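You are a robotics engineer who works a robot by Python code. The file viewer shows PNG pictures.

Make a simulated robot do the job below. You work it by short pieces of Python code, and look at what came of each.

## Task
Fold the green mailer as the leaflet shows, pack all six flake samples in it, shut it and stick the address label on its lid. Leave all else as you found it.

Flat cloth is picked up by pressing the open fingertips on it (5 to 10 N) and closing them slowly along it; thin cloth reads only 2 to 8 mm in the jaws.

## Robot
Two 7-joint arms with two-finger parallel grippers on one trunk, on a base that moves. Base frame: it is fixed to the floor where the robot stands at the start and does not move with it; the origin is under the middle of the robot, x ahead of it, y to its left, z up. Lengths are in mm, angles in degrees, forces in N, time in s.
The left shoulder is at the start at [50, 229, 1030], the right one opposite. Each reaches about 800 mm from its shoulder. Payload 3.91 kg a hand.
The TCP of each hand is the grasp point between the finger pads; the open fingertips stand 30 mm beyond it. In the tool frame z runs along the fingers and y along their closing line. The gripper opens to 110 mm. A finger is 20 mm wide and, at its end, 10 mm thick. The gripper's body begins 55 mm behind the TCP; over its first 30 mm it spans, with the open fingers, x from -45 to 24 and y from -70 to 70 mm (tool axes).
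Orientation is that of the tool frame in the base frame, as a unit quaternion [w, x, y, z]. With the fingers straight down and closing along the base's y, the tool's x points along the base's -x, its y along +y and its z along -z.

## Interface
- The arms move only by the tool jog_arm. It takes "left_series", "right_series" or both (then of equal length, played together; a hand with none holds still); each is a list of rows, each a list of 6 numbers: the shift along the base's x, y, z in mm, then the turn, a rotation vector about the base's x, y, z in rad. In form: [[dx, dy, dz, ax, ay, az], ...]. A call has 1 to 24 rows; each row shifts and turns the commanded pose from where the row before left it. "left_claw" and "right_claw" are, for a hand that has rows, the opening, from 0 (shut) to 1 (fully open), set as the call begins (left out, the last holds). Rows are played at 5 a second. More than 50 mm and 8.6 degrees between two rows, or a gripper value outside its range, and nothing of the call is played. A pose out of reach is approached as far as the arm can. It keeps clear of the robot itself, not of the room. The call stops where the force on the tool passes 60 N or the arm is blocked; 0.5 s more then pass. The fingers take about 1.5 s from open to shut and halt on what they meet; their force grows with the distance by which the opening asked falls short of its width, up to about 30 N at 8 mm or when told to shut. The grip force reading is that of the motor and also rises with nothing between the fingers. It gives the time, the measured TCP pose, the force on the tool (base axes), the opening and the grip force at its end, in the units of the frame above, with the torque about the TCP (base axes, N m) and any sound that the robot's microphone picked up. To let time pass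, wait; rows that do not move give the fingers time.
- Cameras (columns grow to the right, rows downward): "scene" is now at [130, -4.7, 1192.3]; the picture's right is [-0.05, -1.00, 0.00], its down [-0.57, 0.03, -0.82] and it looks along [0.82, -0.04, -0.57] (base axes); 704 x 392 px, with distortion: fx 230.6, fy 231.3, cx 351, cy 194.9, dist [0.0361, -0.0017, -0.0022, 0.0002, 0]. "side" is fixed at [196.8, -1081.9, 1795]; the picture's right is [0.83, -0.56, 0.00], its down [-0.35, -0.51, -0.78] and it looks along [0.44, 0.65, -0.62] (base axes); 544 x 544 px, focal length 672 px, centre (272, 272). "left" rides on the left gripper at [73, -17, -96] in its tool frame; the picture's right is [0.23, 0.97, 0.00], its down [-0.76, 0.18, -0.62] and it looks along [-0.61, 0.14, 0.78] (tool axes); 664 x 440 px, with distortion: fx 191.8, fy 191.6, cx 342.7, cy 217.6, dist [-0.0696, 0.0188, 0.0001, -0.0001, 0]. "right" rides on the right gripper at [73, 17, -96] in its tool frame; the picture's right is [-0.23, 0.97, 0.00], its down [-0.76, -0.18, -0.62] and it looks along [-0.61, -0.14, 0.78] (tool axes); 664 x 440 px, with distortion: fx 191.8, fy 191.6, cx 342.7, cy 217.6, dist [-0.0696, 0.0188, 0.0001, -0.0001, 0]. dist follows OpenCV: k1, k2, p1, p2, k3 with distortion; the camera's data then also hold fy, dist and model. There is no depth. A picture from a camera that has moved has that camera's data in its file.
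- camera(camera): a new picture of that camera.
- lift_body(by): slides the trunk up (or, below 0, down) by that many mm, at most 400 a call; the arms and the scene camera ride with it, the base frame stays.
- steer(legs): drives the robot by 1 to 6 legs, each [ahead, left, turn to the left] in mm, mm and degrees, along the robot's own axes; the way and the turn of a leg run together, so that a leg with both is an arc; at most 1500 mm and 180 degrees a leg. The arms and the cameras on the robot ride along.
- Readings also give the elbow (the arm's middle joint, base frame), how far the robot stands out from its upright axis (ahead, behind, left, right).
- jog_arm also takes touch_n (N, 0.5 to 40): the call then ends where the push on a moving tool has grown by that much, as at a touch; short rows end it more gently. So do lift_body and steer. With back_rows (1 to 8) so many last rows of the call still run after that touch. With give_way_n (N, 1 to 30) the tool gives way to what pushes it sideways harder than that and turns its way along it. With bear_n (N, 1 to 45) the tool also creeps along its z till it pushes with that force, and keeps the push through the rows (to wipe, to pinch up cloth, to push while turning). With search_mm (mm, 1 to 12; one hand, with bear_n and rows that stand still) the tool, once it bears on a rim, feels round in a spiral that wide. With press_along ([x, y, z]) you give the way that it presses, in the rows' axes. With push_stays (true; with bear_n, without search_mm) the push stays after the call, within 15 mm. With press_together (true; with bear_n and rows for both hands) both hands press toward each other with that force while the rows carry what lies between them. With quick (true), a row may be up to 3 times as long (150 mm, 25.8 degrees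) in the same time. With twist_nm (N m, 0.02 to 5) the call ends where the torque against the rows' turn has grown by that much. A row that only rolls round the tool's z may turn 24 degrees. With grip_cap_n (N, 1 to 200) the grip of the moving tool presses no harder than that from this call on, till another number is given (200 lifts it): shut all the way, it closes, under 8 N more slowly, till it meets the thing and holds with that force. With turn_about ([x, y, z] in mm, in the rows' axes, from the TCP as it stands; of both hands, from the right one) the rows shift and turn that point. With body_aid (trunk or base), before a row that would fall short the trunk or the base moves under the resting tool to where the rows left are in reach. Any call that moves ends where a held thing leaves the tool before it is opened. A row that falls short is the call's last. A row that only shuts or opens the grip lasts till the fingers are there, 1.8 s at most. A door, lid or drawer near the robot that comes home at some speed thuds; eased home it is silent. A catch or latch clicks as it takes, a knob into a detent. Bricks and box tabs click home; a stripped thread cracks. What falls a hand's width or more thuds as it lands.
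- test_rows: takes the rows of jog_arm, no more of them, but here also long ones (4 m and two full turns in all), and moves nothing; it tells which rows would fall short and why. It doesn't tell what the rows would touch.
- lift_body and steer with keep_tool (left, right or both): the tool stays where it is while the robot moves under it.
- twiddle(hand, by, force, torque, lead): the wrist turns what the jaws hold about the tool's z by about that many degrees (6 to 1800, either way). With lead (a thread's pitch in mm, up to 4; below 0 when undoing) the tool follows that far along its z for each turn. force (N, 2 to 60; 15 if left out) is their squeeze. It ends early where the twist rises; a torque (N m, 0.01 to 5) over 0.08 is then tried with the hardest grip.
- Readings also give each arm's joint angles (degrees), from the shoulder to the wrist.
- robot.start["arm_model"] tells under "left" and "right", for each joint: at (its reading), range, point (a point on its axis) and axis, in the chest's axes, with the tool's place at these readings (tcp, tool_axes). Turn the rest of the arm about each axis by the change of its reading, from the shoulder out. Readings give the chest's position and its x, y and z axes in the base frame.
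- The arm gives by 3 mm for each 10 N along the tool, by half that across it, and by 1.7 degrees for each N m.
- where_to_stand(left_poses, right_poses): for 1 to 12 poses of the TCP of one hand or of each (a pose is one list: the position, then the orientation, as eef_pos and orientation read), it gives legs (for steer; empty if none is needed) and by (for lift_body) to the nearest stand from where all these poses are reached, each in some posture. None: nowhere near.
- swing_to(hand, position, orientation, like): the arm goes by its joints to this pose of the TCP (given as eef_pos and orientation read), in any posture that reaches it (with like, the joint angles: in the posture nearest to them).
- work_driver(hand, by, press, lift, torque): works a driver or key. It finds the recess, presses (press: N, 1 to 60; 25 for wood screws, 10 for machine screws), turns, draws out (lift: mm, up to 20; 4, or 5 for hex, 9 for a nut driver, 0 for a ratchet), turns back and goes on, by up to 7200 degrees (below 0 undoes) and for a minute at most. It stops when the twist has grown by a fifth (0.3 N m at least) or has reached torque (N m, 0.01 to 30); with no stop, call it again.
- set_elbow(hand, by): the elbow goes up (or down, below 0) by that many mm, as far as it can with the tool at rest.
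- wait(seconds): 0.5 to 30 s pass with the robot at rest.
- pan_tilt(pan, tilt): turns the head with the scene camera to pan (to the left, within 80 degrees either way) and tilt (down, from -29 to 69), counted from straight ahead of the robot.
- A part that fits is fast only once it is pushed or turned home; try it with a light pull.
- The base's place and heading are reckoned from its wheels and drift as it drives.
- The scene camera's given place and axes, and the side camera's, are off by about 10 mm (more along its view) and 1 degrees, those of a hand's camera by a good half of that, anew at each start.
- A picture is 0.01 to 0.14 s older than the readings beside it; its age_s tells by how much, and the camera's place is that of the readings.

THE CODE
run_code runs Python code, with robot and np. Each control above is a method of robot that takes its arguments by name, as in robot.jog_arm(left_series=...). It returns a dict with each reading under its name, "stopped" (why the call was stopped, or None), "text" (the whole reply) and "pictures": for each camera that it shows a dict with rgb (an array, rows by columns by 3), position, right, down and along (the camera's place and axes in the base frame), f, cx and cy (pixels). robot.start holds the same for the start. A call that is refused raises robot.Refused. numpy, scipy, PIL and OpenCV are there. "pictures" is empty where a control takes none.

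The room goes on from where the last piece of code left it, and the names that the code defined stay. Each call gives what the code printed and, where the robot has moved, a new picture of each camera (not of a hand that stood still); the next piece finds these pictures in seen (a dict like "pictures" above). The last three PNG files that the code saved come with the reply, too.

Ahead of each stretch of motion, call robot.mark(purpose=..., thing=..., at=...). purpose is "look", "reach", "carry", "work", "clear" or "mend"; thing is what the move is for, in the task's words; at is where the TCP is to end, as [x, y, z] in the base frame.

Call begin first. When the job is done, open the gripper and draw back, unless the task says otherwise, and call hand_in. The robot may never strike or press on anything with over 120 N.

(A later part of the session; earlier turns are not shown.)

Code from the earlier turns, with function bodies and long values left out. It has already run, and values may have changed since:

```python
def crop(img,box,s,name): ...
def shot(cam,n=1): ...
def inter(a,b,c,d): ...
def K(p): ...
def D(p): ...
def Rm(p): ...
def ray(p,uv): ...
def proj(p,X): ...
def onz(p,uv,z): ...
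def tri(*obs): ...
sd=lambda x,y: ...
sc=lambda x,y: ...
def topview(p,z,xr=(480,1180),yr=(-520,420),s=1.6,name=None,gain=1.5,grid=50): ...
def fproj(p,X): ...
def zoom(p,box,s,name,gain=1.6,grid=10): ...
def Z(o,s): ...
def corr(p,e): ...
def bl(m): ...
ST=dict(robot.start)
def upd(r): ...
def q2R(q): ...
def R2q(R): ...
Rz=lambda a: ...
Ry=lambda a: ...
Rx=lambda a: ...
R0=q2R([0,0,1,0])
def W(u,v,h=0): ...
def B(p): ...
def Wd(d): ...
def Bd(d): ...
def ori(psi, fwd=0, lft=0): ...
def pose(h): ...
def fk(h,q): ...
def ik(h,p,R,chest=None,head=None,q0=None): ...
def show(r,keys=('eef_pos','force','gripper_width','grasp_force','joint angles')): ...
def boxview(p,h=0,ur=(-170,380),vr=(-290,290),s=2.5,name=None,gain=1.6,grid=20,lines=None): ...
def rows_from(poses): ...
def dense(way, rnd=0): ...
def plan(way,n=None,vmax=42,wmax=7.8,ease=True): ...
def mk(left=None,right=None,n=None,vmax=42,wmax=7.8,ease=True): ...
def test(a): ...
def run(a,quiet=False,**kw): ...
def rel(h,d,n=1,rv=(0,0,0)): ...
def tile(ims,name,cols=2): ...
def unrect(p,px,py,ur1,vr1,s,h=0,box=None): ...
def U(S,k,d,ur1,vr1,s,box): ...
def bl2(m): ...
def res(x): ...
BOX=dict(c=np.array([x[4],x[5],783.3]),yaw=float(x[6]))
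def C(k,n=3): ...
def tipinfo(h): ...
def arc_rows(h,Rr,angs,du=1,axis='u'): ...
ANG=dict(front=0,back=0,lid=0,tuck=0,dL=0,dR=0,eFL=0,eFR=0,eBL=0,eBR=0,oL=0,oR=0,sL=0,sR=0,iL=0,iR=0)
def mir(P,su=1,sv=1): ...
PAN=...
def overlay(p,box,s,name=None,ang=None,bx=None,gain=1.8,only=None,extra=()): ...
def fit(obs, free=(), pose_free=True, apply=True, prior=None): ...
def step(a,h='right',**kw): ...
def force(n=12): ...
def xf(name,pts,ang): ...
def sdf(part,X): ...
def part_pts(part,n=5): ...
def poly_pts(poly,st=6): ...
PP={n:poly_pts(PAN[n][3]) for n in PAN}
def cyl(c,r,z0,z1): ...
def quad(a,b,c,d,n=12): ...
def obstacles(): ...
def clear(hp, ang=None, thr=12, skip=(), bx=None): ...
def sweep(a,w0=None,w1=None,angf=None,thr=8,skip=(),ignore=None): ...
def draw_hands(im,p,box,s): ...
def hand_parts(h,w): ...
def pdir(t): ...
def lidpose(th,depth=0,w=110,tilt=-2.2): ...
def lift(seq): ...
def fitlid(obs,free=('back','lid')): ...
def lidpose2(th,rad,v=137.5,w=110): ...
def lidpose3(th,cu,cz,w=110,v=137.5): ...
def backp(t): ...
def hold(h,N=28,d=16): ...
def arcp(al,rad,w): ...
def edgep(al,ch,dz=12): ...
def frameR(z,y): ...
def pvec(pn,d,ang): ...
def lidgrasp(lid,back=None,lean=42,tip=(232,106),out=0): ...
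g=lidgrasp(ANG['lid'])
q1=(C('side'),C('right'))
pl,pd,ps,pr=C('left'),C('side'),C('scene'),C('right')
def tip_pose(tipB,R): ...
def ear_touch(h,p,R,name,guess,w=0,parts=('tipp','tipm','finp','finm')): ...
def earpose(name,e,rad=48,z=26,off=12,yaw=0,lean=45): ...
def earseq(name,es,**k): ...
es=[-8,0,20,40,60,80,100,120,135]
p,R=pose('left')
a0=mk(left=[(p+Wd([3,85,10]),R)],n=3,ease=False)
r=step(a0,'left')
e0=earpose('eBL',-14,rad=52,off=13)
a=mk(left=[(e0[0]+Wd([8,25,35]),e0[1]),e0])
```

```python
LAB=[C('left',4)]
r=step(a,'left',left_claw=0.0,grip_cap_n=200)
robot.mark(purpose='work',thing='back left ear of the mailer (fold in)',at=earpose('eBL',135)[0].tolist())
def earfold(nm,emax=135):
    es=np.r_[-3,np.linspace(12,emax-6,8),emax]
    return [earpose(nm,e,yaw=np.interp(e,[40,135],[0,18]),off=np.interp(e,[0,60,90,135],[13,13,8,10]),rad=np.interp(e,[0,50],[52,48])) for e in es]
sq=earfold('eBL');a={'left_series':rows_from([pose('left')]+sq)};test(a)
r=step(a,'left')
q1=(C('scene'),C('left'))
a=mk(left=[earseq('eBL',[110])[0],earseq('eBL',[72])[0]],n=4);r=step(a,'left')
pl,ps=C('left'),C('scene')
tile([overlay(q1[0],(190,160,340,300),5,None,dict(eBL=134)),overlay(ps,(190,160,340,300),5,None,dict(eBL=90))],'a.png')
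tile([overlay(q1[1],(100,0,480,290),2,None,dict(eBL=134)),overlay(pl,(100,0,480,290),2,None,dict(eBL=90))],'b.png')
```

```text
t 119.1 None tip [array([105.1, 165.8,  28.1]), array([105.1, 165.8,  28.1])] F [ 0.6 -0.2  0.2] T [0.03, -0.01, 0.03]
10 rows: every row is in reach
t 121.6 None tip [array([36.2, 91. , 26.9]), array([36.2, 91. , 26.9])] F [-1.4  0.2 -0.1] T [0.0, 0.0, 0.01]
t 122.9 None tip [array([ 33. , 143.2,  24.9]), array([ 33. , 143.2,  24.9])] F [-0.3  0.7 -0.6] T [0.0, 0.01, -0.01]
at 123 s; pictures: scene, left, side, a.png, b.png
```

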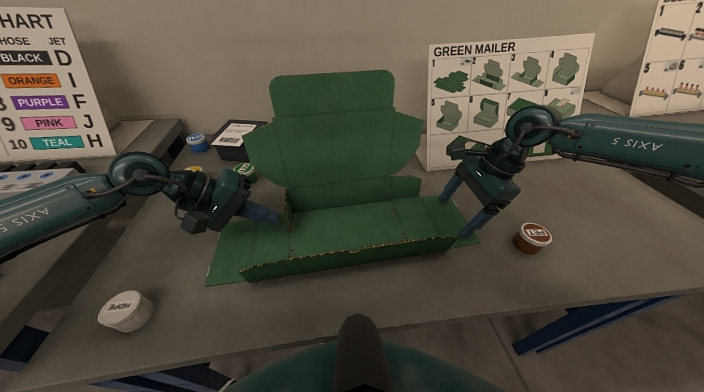

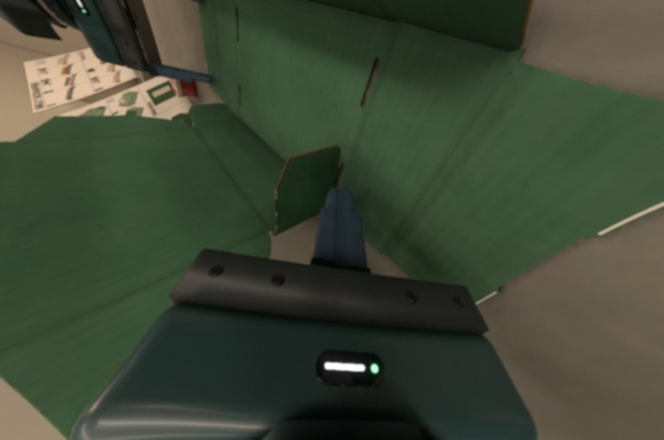

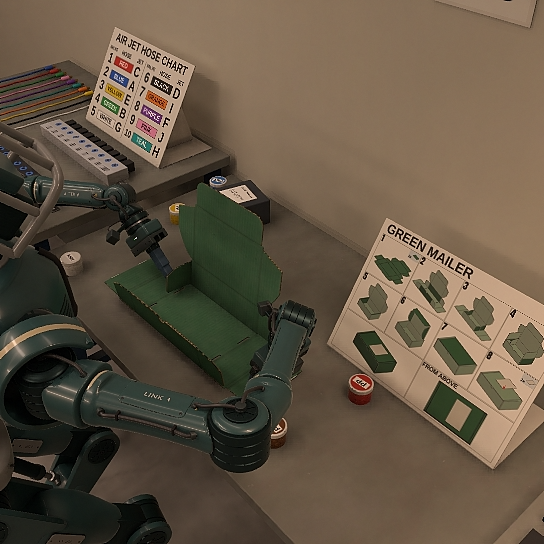

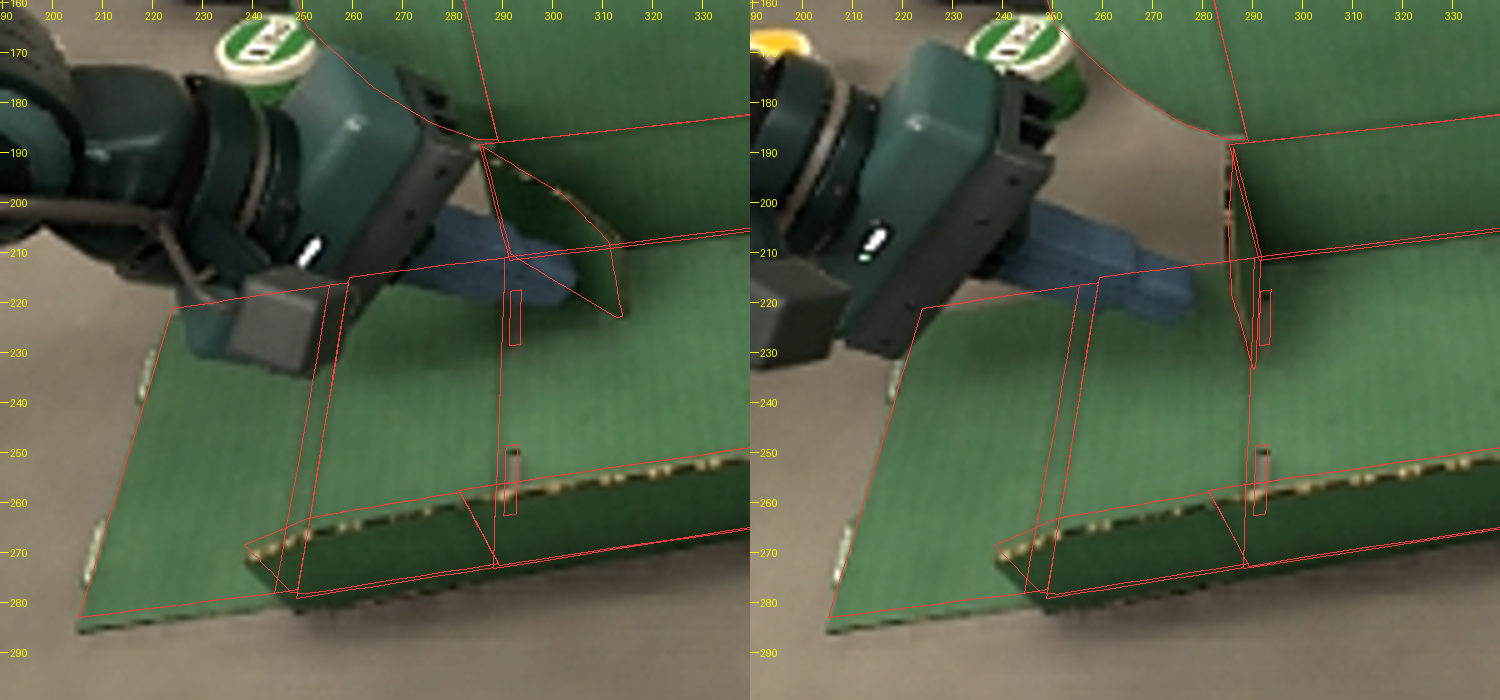

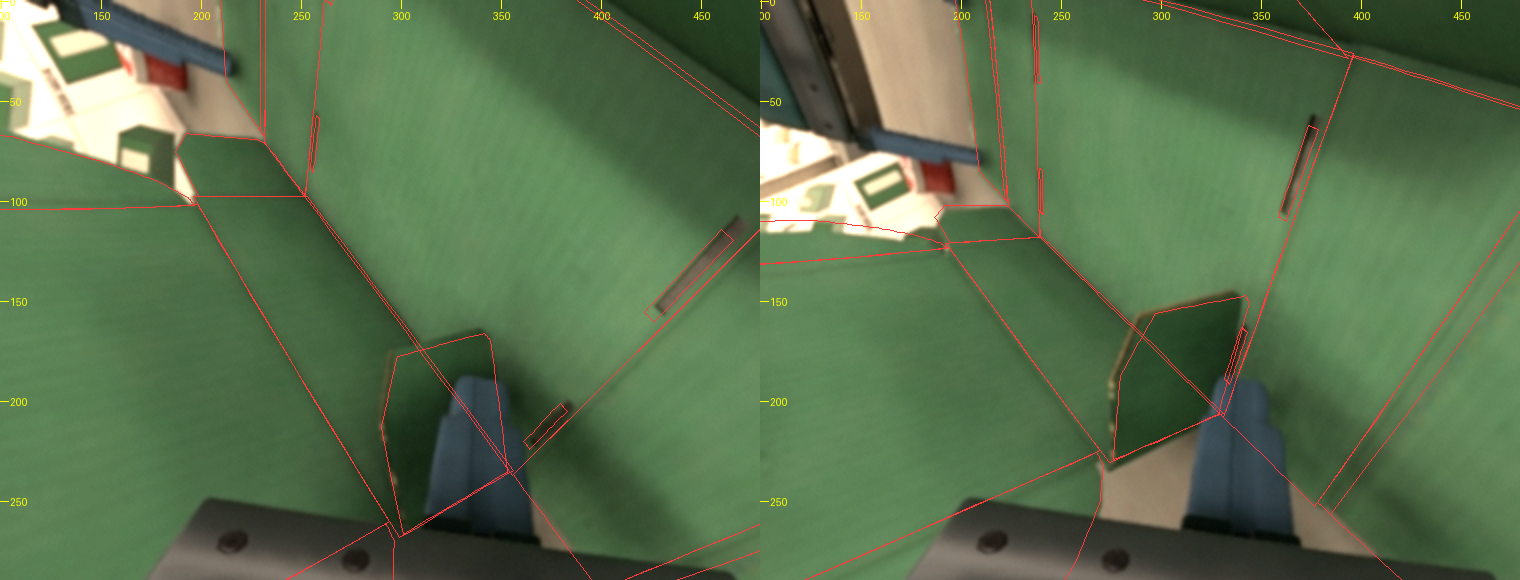

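```python
ANG['eBL']=91;BOX['c']=W(-1.2,0,0);BOX['yaw']+=0.25
e0=earpose('eFL',-20,rad=52,off=13);Re=e0[1]
a=mk(left=[tip_pose((0,185,50),Re),tip_pose((-70,212,62),Re),tip_pose((-112,195,48),Re),e0])
sq=earfold('eFL',137);a2={'left_series':rows_from([e0]+sq)}
test({'left_series':a['left_series']+a2['left_series']});sweep(a,thr=14)
robot.mark(purpose='reach',thing='front left ear of the mailer',at=e0[0].tolist())
r=step(a,'left')
robot.mark(purpose='work',thing='front left ear of the mailer (fold in)',at=sq[-1][0].tolist())
r=step({'left_series':rows_from([pose('left')]+sq)},'left')
q1=(C('scene'),C('left'))
a=mk(left=[earseq('eFL',[110])[0],earseq('eFL',[68])[0]],n=4);r=step(a,'left')
pl,ps=C('left'),C('scene')
tile([overlay(q1[0],(190,160,340,310),5,None,dict(eFL=134)),overlay(ps,(190,160,340,310),5,None,dict(eFL=90))],'a.png')
tile([overlay(q1[1],(100,0,480,290),2,None,dict(eFL=134)),overlay(pl,(100,0,480,290),2,None,dict(eFL=90))],'b.png')
```

```text
17 rows: every row is in reach
clearance: [(0.6, 'r', 'tipm', 'iR', 'row0'), (0.9, 'r', 'tipp', 'iR', 'row0'), (12.3, 'l', 'finm', 'eFL', 'row7'), (13.3, 'l', 'finp', 'eFL', 'row7')]
t 125.3 None tip [array([-103.3,  161.6,   27. ]), array([-103.3,  161.6,   27. ])] F [ 0.4 -0.1 -0.3] T [0.0, 0.02, 0.0]
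t 127.7 None tip [array([-39.7,  90.8,  25.7]), array([-39.7,  90.8,  25.7])] F [0.3 0.9 0.5] T [0.05, -0.01, -0.03]
t 128.9 None tip [array([-39.3, 147.1,  24.9]), array([-39.3, 147.1,  24.9])] F [-0.2  0.5 -0.9] T [-0.01, -0.01, 0.02]
at 129 s; pictures: scene, left, side, a.png, b.png
```

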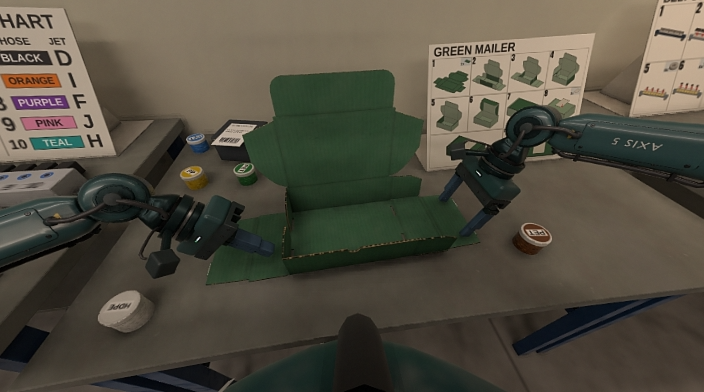

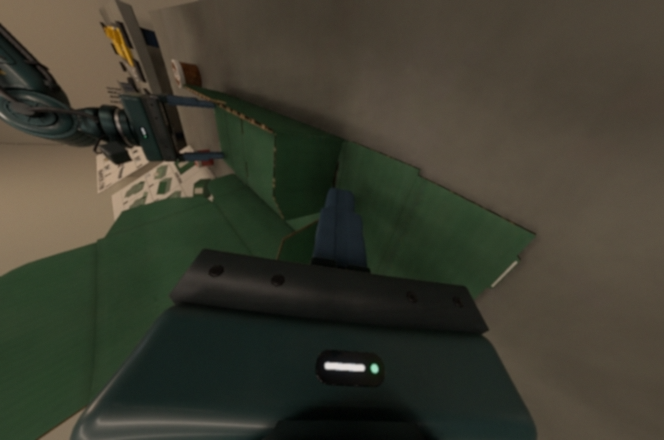

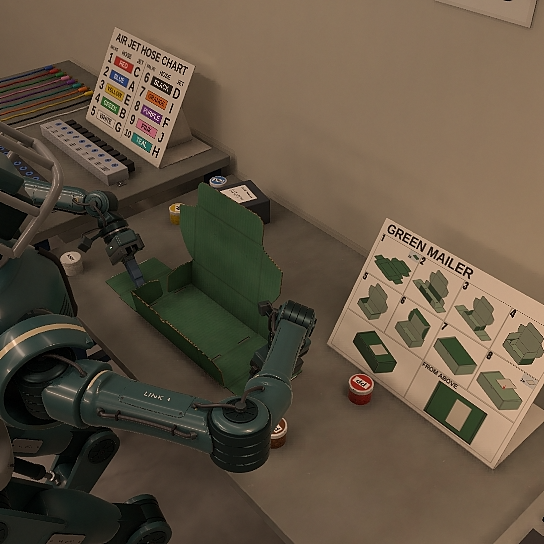

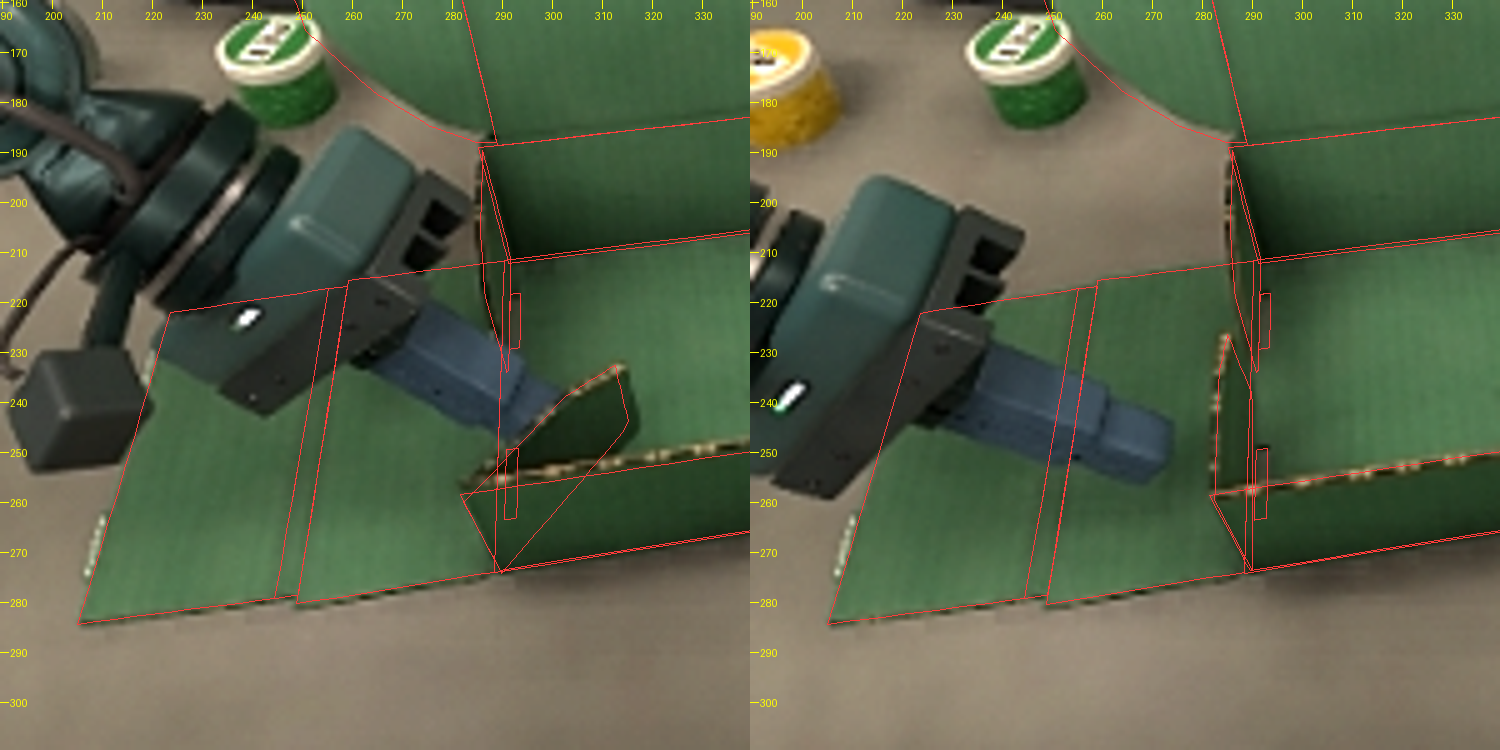

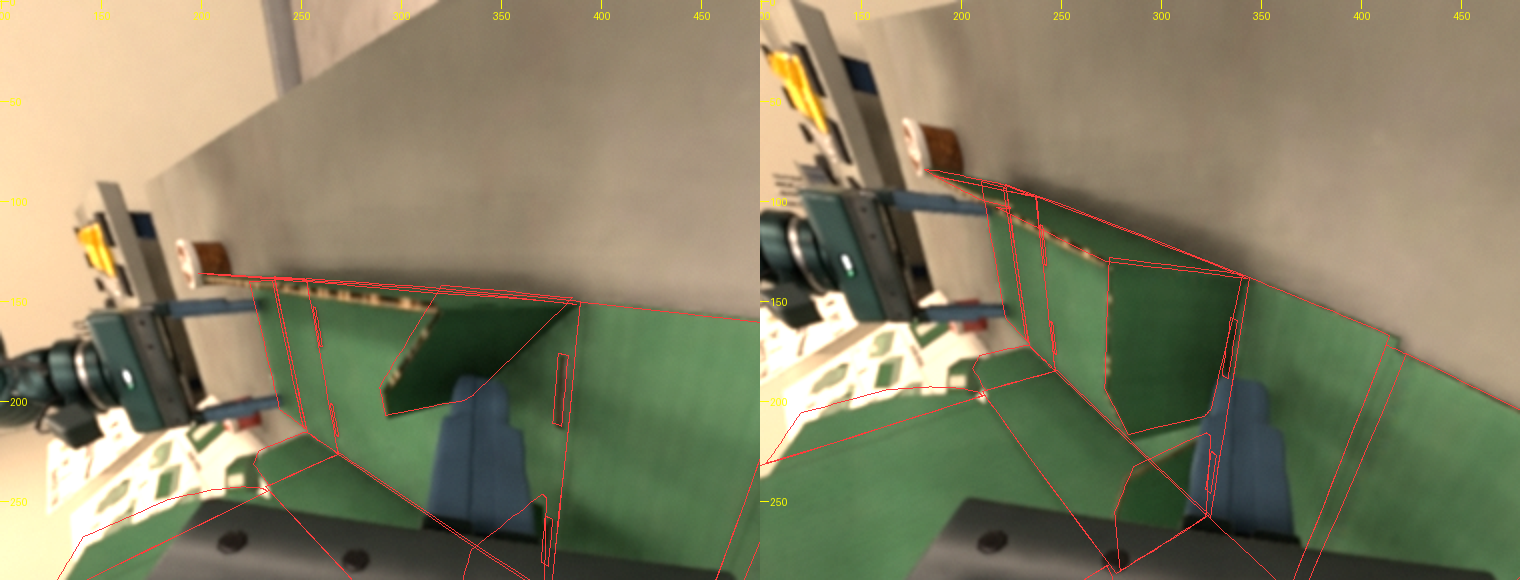

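```python
ANG.update(eFL=89,front=84)
def comp(h):
    # commanded pose lies deeper than the measured one while pressing
    F=np.array(ST[h+'_force']);p,R=pose(h);z=R.apply([0,0,1]);Fz=(F@z)*z
    return -(0.3*Fz+0.15*(F-Fz))
def mk2(**k):
    a=mk(**k)
    for h in('left','right'):
        if h+'_series' in a and np.linalg.norm(ST[h+'_force'])>4:
            a[h+'_series'][0][:3]=list(map(float,np.array(a[h+'_series'][0][:3])-comp(h)))
    return a
Rl=pose('left')[1];e0=earpose('eBR',-16,rad=52,off=13)
aL=[tip_pose((-35,160,70),ori(0,0,-35)),tip_pose((-20,120,105),ori(0,0,-12)),tip_pose((-15,72,90),ori(0)),tip_pose((-15,72,14),ori(0))]
aR=[tip_pose((0,-242,35),pose('right')[1]),tip_pose((50,-240,70),ori(-45,0,32)),tip_pose((112,-205,55),e0[1]),e0]
a=mk2(left=aL,right=aR);sq=earfold('eBR')
test(a);sweep(a,w1=dict(left=40,right=0),thr=18)
test({'right_series':a['right_series']+rows_from([e0]+sq)});
```

```text
16 rows: every row is in reach
clearance: [(0.6, 'r', 'tipm', 'iR', 'row0'), (0.9, 'r', 'tipp', 'iR', 'row0'), (11.0, 'l', 'finp', 'eFL', 'row14'), (11.5, 'r', 'body', 'dR', 'row16'), (11.8, 'r', 'finp', 'eBR', 'row16'), (12.1, 'r', 'finm', 'eBR', 'row16'), (12.7, 'r', 'tipp', 'eBR', 'row16'), (13.1, 'r', 'tipm', 'eBR', 'row16'), (14.8, 'l', 'finp', 'eBL', 'row16'), (15.2, 'l', 'tipm', 'base', 'row16'), (15.2, 'l', 'tipp', 'base', 'row16'), (16.2, 'l', 'tipm', 'eFL', 'row2'), (16.9, 'l', 'tipp', 'eFL', 'row15')]
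26 rows: every row is in reach
at 129 s; pictures: scene, side
```

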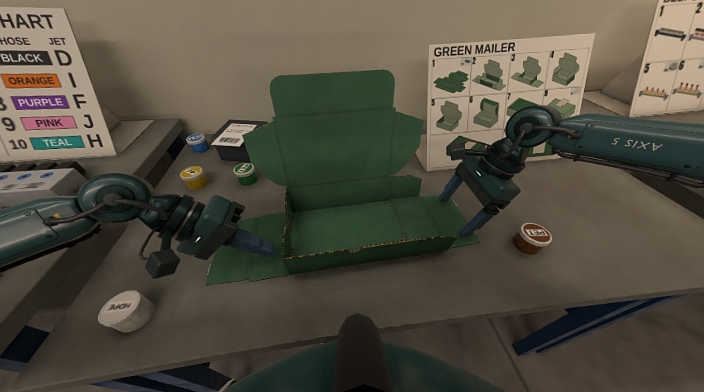

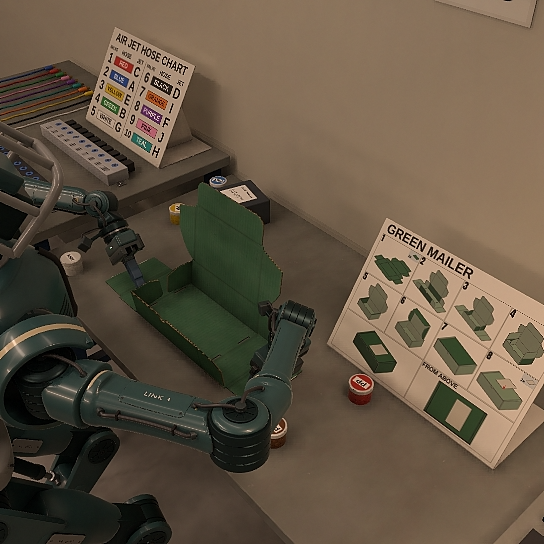

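```python
robot.mark(purpose='reach',thing='back right ear of the mailer; left hand to hold the base',at=e0[0].tolist())
r=run({k:v[:2] for k,v in a.items()},quiet=True)
a=mk(left=aL[1:],right=aR[1:])
r=run(a,left_claw=0.36,right_claw=0.0,quiet=True)
r=hold('left',25,d=tipinfo('left')[0][2]+4);show(r);print(tipinfo('right'),tipinfo('left'))
pl,ps,pr=C('left'),C('scene'),C('right')
overlay(ps,(190,60,520,310),4.5,'a.png');overlay(pr,(0,0,664,310),2.3,'b.png');overlay(pl,(0,0,664,310),2.3,'c.png')
```

```text
t 138.2 stopped None
  left B [-15.5  72.6  29.2] F [-2.9  5.  27. ] w 39.5 g 0.0 q [78, 31, -84, 112, -100, 94, -91]
  right B [ 106.4 -183.2   46.9] F [-0.9  0.   0.3] w 0.1 g 21.6 q [76, 39, -81, 67, -56, 74, -169]
  | left joints allow a turn about the tool's z of: [80.0, -270.0]
[array([ 106.4, -161.9,   25.8]), array([ 106.4, -161.9,   25.8])] [array([-15.5,  52.9,  -0.8]), array([-15.4,  92.4,  -0.8])]
at 138 s; pictures: scene, right, left, side, a.png, b.png, c.png
```

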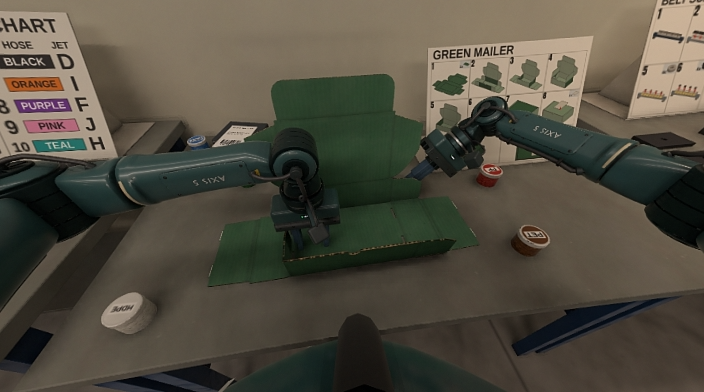

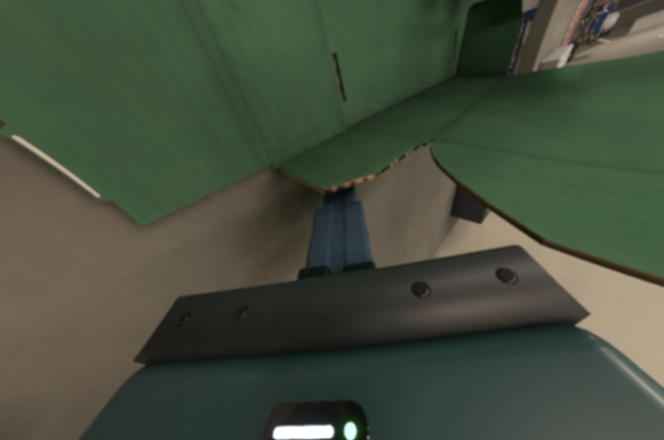

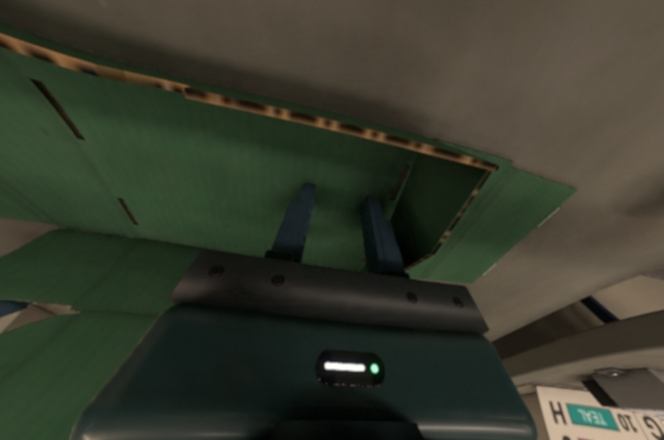

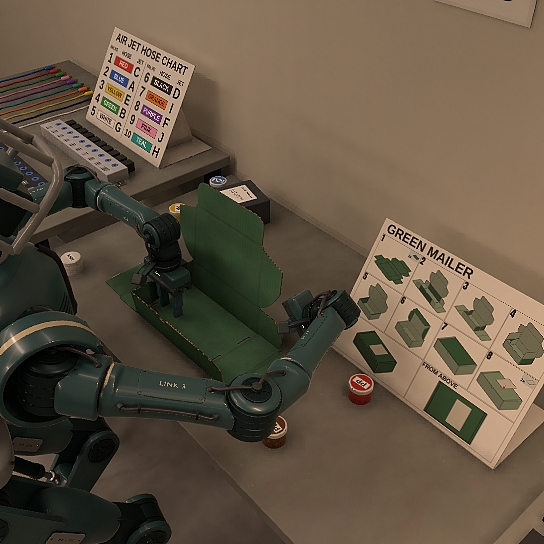

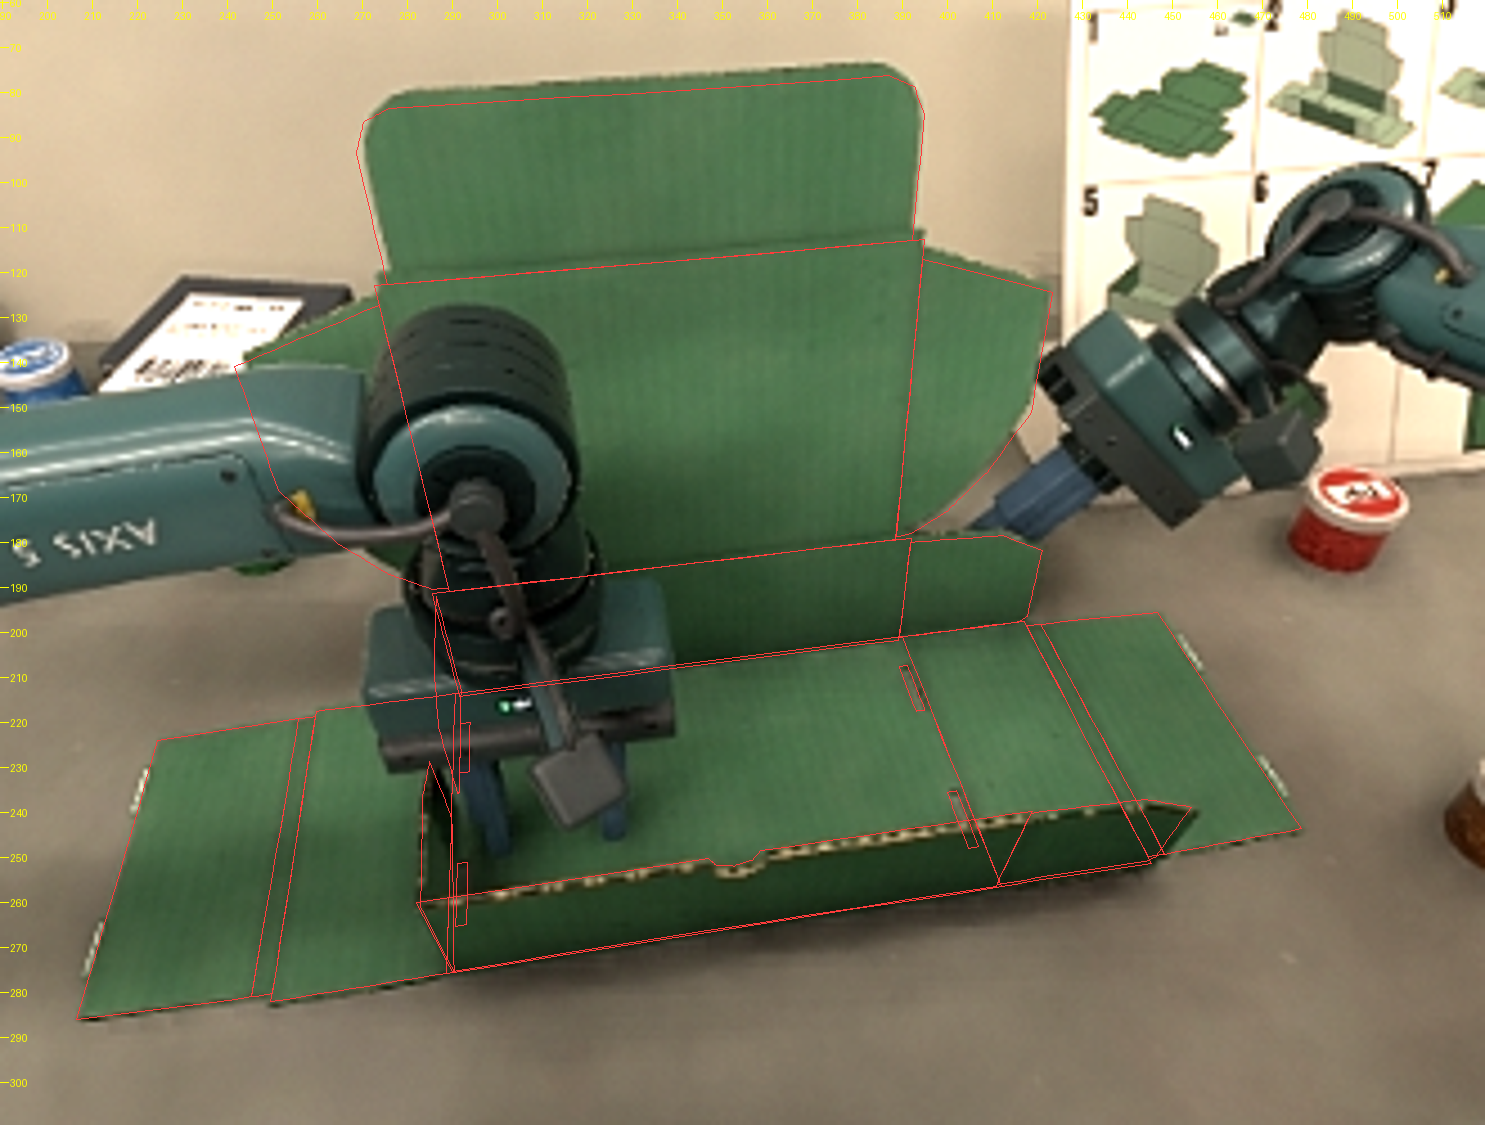

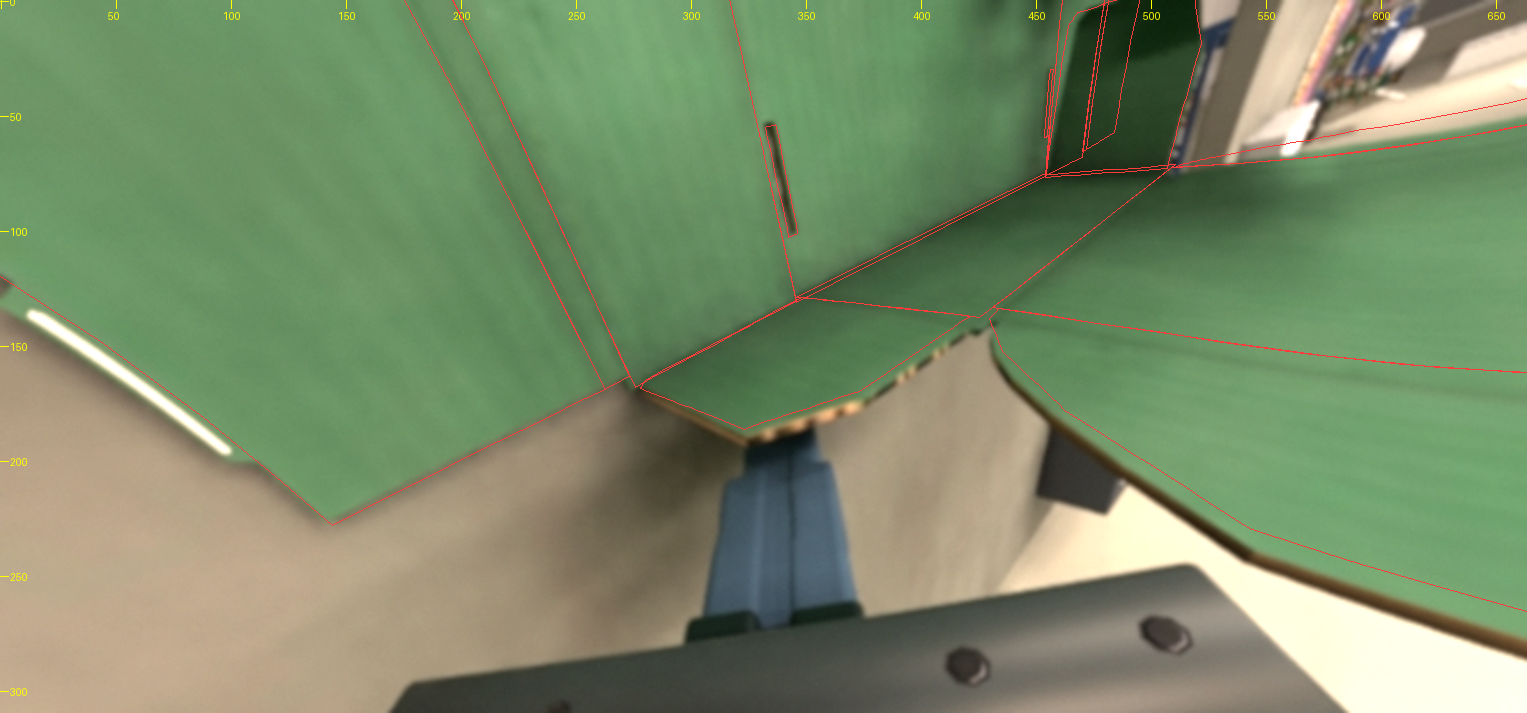

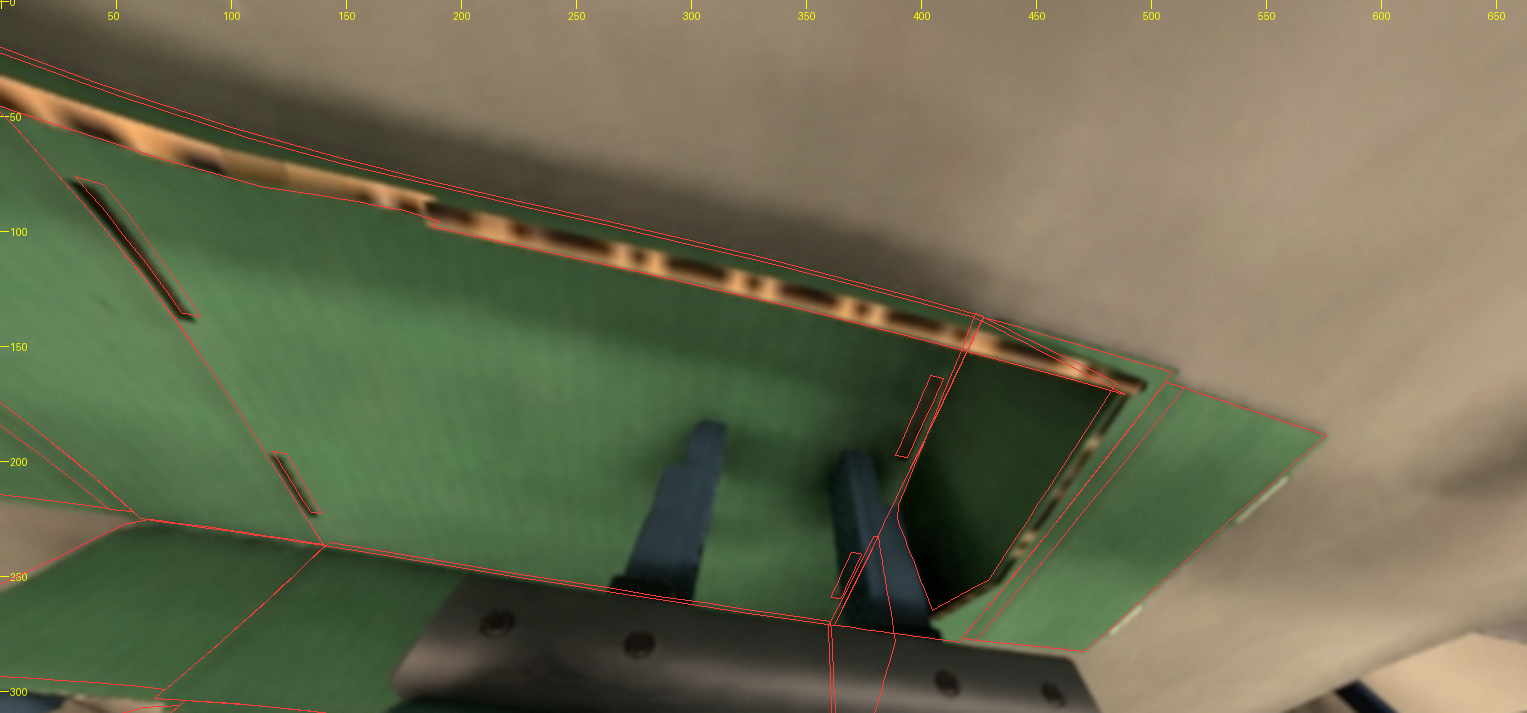

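```python
ANG.update(back=84,lid=-2)
sq=earfold('eBR',135)
robot.mark(purpose='work',thing='back right ear of the mailer (fold in)',at=sq[-1][0].tolist())
r=step({'right_series':rows_from([pose('right')]+sq)})
assert not r['stopped'] and np.linalg.norm(r['right_force'])<8
e0=earpose('eFR',-20,rad=52,off=13);Re=e0[1]
a=mk(right=[earseq('eBR',[110])[0],earseq('eBR',[75])[0],tip_pose((0,-185,50),Re),tip_pose((-70,-212,64),Re),tip_pose((-112,-195,50),Re),e0],vmax=35)
sq=earfold('eFR',137);ANG['eBR']=90
t=test({'right_series':a['right_series']+rows_from([e0]+sq)});sweep(a,thr=14)
```

```text
t 140.5 None tip [array([ 36.4, -90.8,  26.5]), array([ 36.4, -90.8,  26.6])] F [ 0.8 -1.3  0.9] T [-0.03, -0.01, -0.02]
20 rows: every row is in reach
clearance: [(-6.9, 'r', 'finm', 'eBR', 'row0'), (-6.8, 'r', 'finp', 'eBR', 'row0'), (-4.3, 'r', 'tipm', 'eBR', 'row1'), (-2.8, 'r', 'tipp', 'eBR', 'row1'), (0.3, 'l', 'tipm', 'base', 'row0'), (0.4, 'l', 'tipp', 'base', 'row0'), (10.7, 'l', 'finp', 'eFL', 'row0'), (13.4, 'r', 'finp', 'eFR', 'row10')]
at 141 s; pictures: scene, right, side
```

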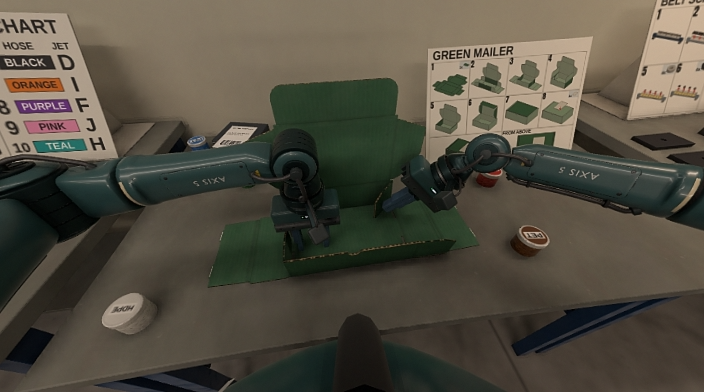

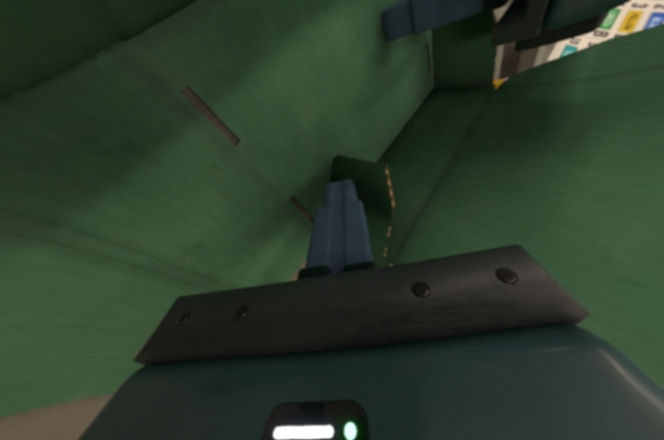

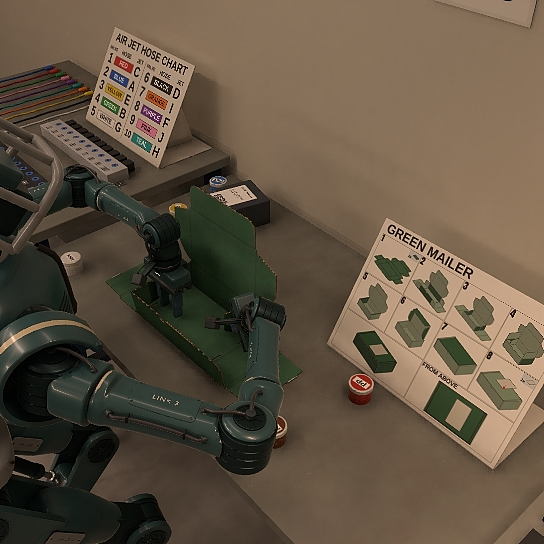

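```python
robot.mark(purpose='reach',thing='front right ear of the mailer',at=e0[0].tolist())
r=step(a)
robot.mark(purpose='work',thing='front right ear of the mailer (fold in)',at=sq[-1][0].tolist())
r=step({'right_series':rows_from([pose('right')]+sq)})
a=mk(right=[earseq('eFR',[110])[0],earseq('eFR',[68])[0]],n=4);r=step(a)
pr,ps=C('right'),C('scene')
ANG['eFR']=90
overlay(ps,(330,150,500,290),8,'a.png');overlay(pr,(0,0,664,310),2.3,'b.png')
```

```text
t 143.5 None tip [array([-106.9, -165.2,   26.3]), array([-106.9, -165.2,   26.3])] F [-0.7 -0.2 -0.4] T [-0.03, 0.01, 0.01]
t 145.9 None tip [array([-37.2, -87.9,  23.9]), array([-37.3, -87.9,  24. ])] F [-0.7 -2.2  0.5] T [-0.02, -0.01, 0.06]
t 147.1 None tip [array([ -38.7, -145.4,   26.2]), array([ -38.7, -145.3,   26.2])] F [-0.7  0.8  0.5] T [0.0, 0.02, -0.01]
at 147 s; pictures: scene, right, side, a.png, b.png
```

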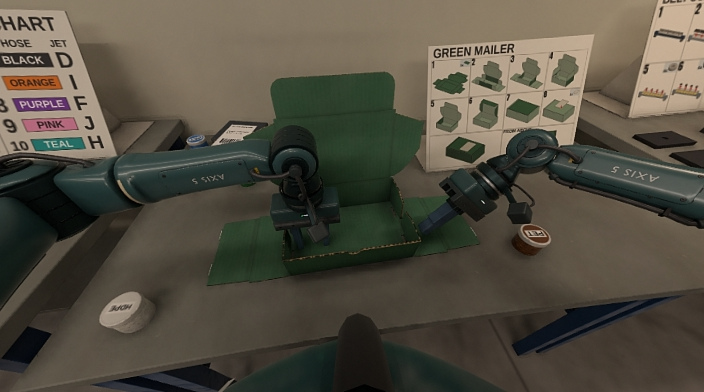

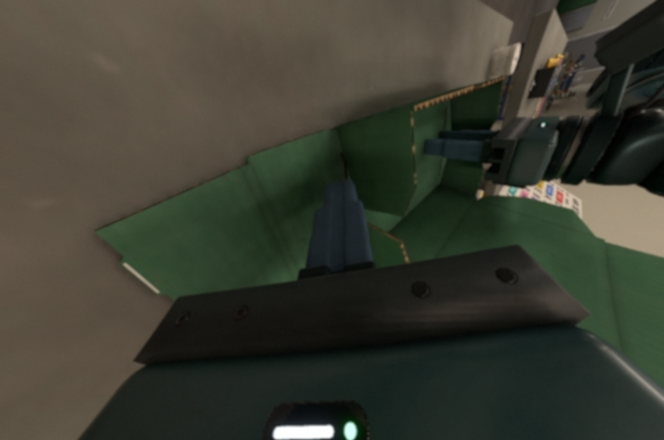

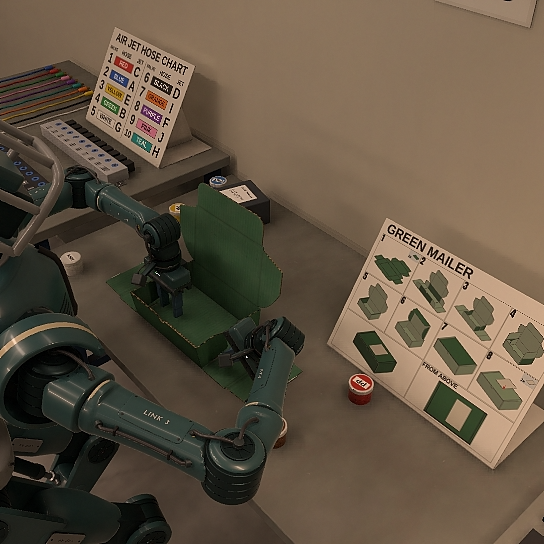

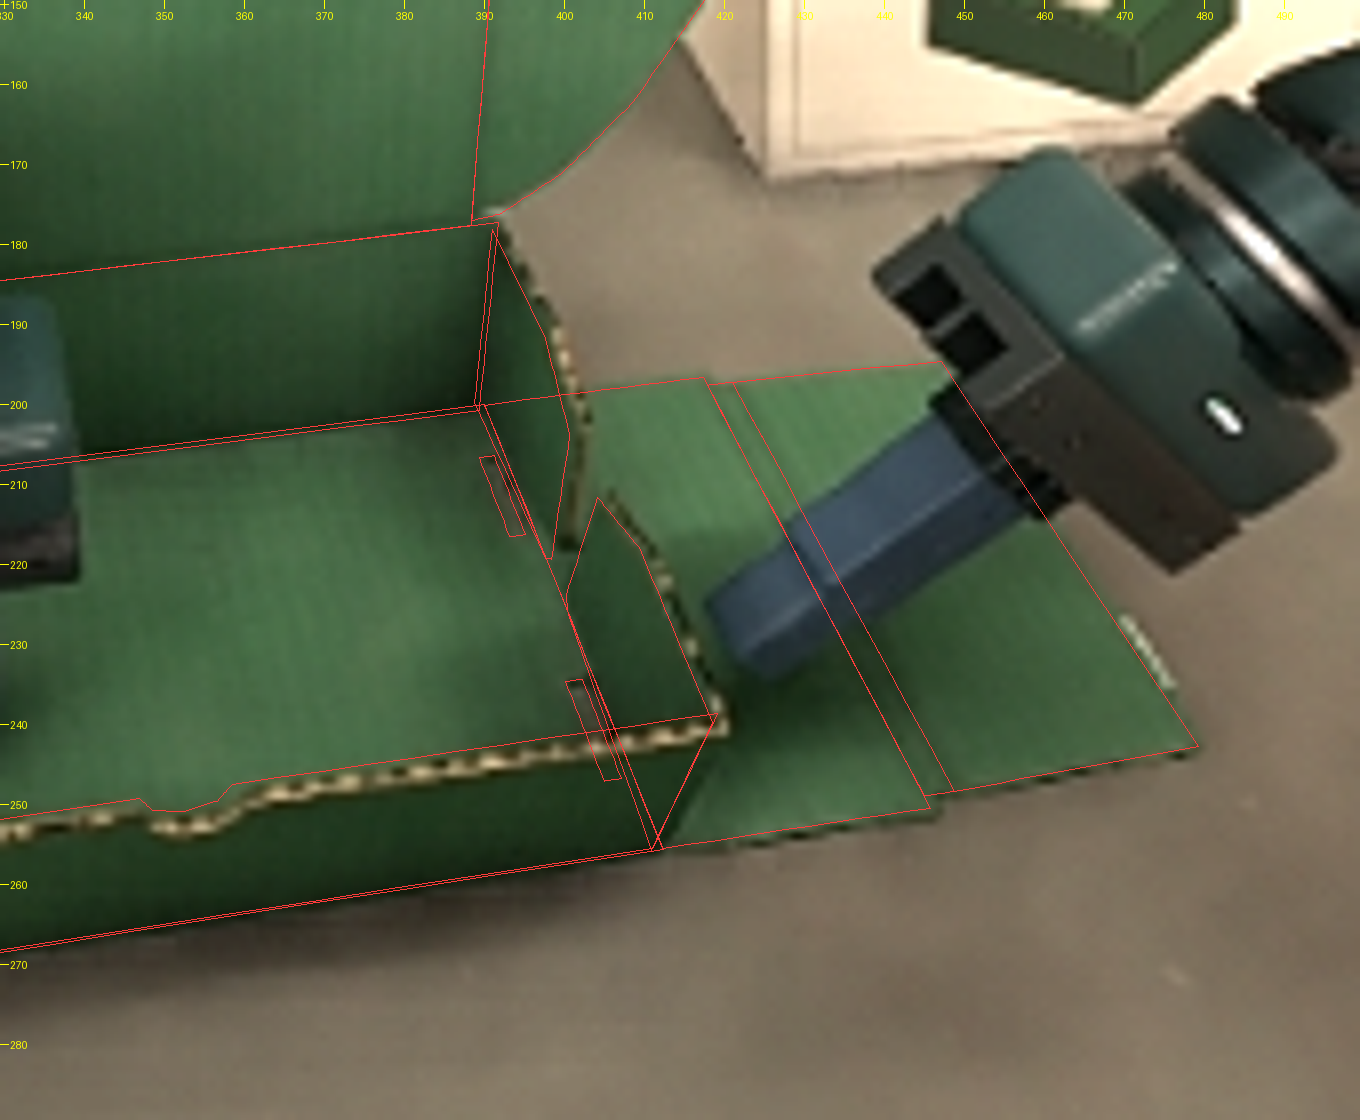

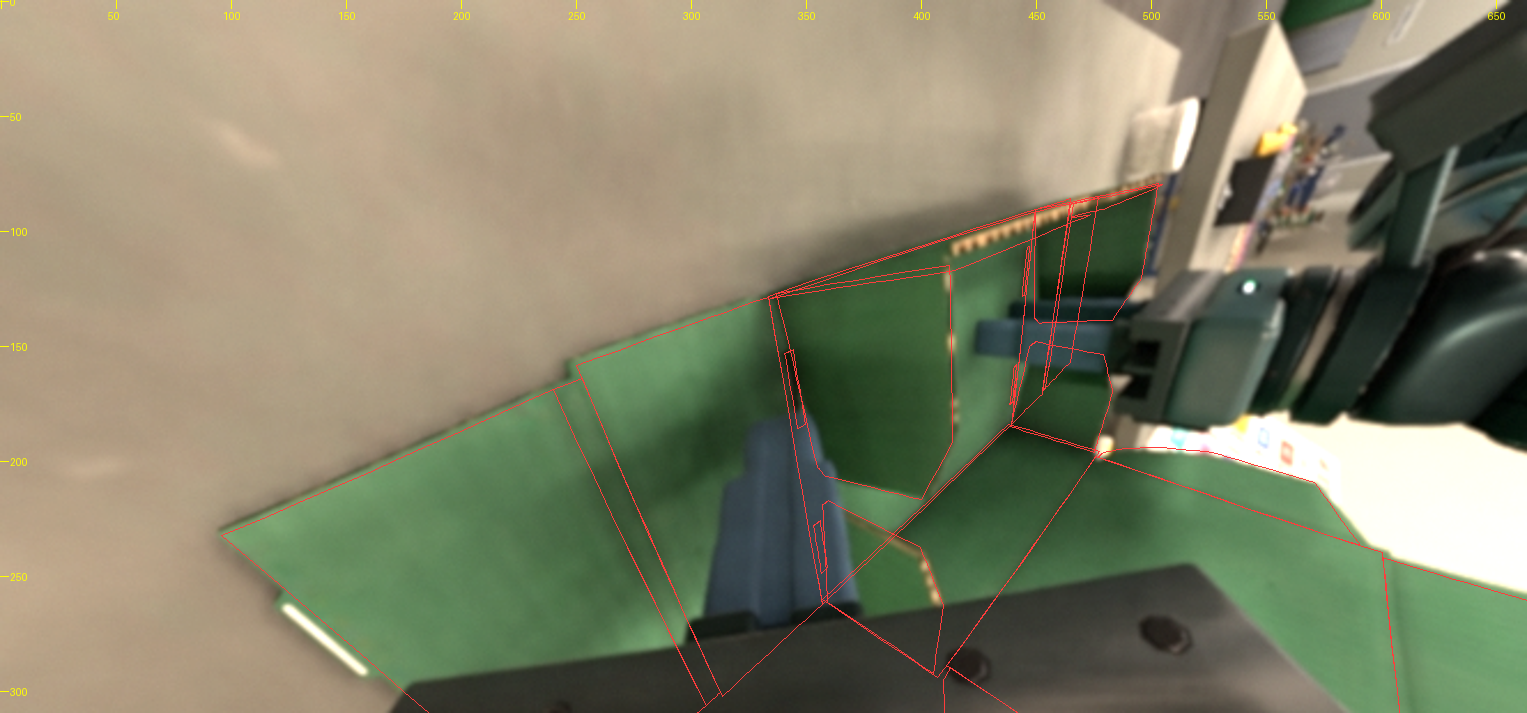

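```python
ANG.update(eBR=87,eFR=89,front=82)
def sidepose(sv,cv,cz,lean=0,w=110,u=0,tilt=2.2):
    # (|v|,z) of the outer pad's lower edge; lean: hand's top leans outward
    R=Rz(BOX['yaw'])*Rx(-sv*(lean+tilt))*R0
    return W(u,sv*cv,cz)-R.apply([0,sv*w/2,30]),R
g=sidepose(-1,270,10)
a=mk(right=[tip_pose((-25,-205,50),ori(0,0,28)),g],n=8);test(a);sweep(a,w1=dict(right=110),thr=14)
robot.mark(purpose='reach',thing='right side wall of the mailer',at=g[0].tolist())
r=run({'right_series':a['right_series'][:2]},quiet=True)
r=step(mk(right=[g],n=7),right_claw=1.0)
pr=C('right')
boxview(pr,ur=(-90,90),vr=(-300,-100),s=6,name='a.png',lines=[PAN[n][3]+PAN[n][3][:1] for n in('iR','oR','base')],grid=10)
```

```text
8 rows: every row is in reach
clearance: [(0.3, 'l', 'tipm', 'base', 'row0'), (0.4, 'l', 'tipp', 'base', 'row0'), (10.8, 'l', 'finp', 'eFL', 'row0'), (12.4, 'r', 'tipm', 'iR', 'row7')]
t 149.6 None tip [array([   0.5, -270. ,    5.9]), array([   0.5, -160.1,   10.5])] F [ 0.9 -0.3  0.4] T [-0.0, 0.04, -0.03]
at 150 s; pictures: scene, right, side, a.png
```

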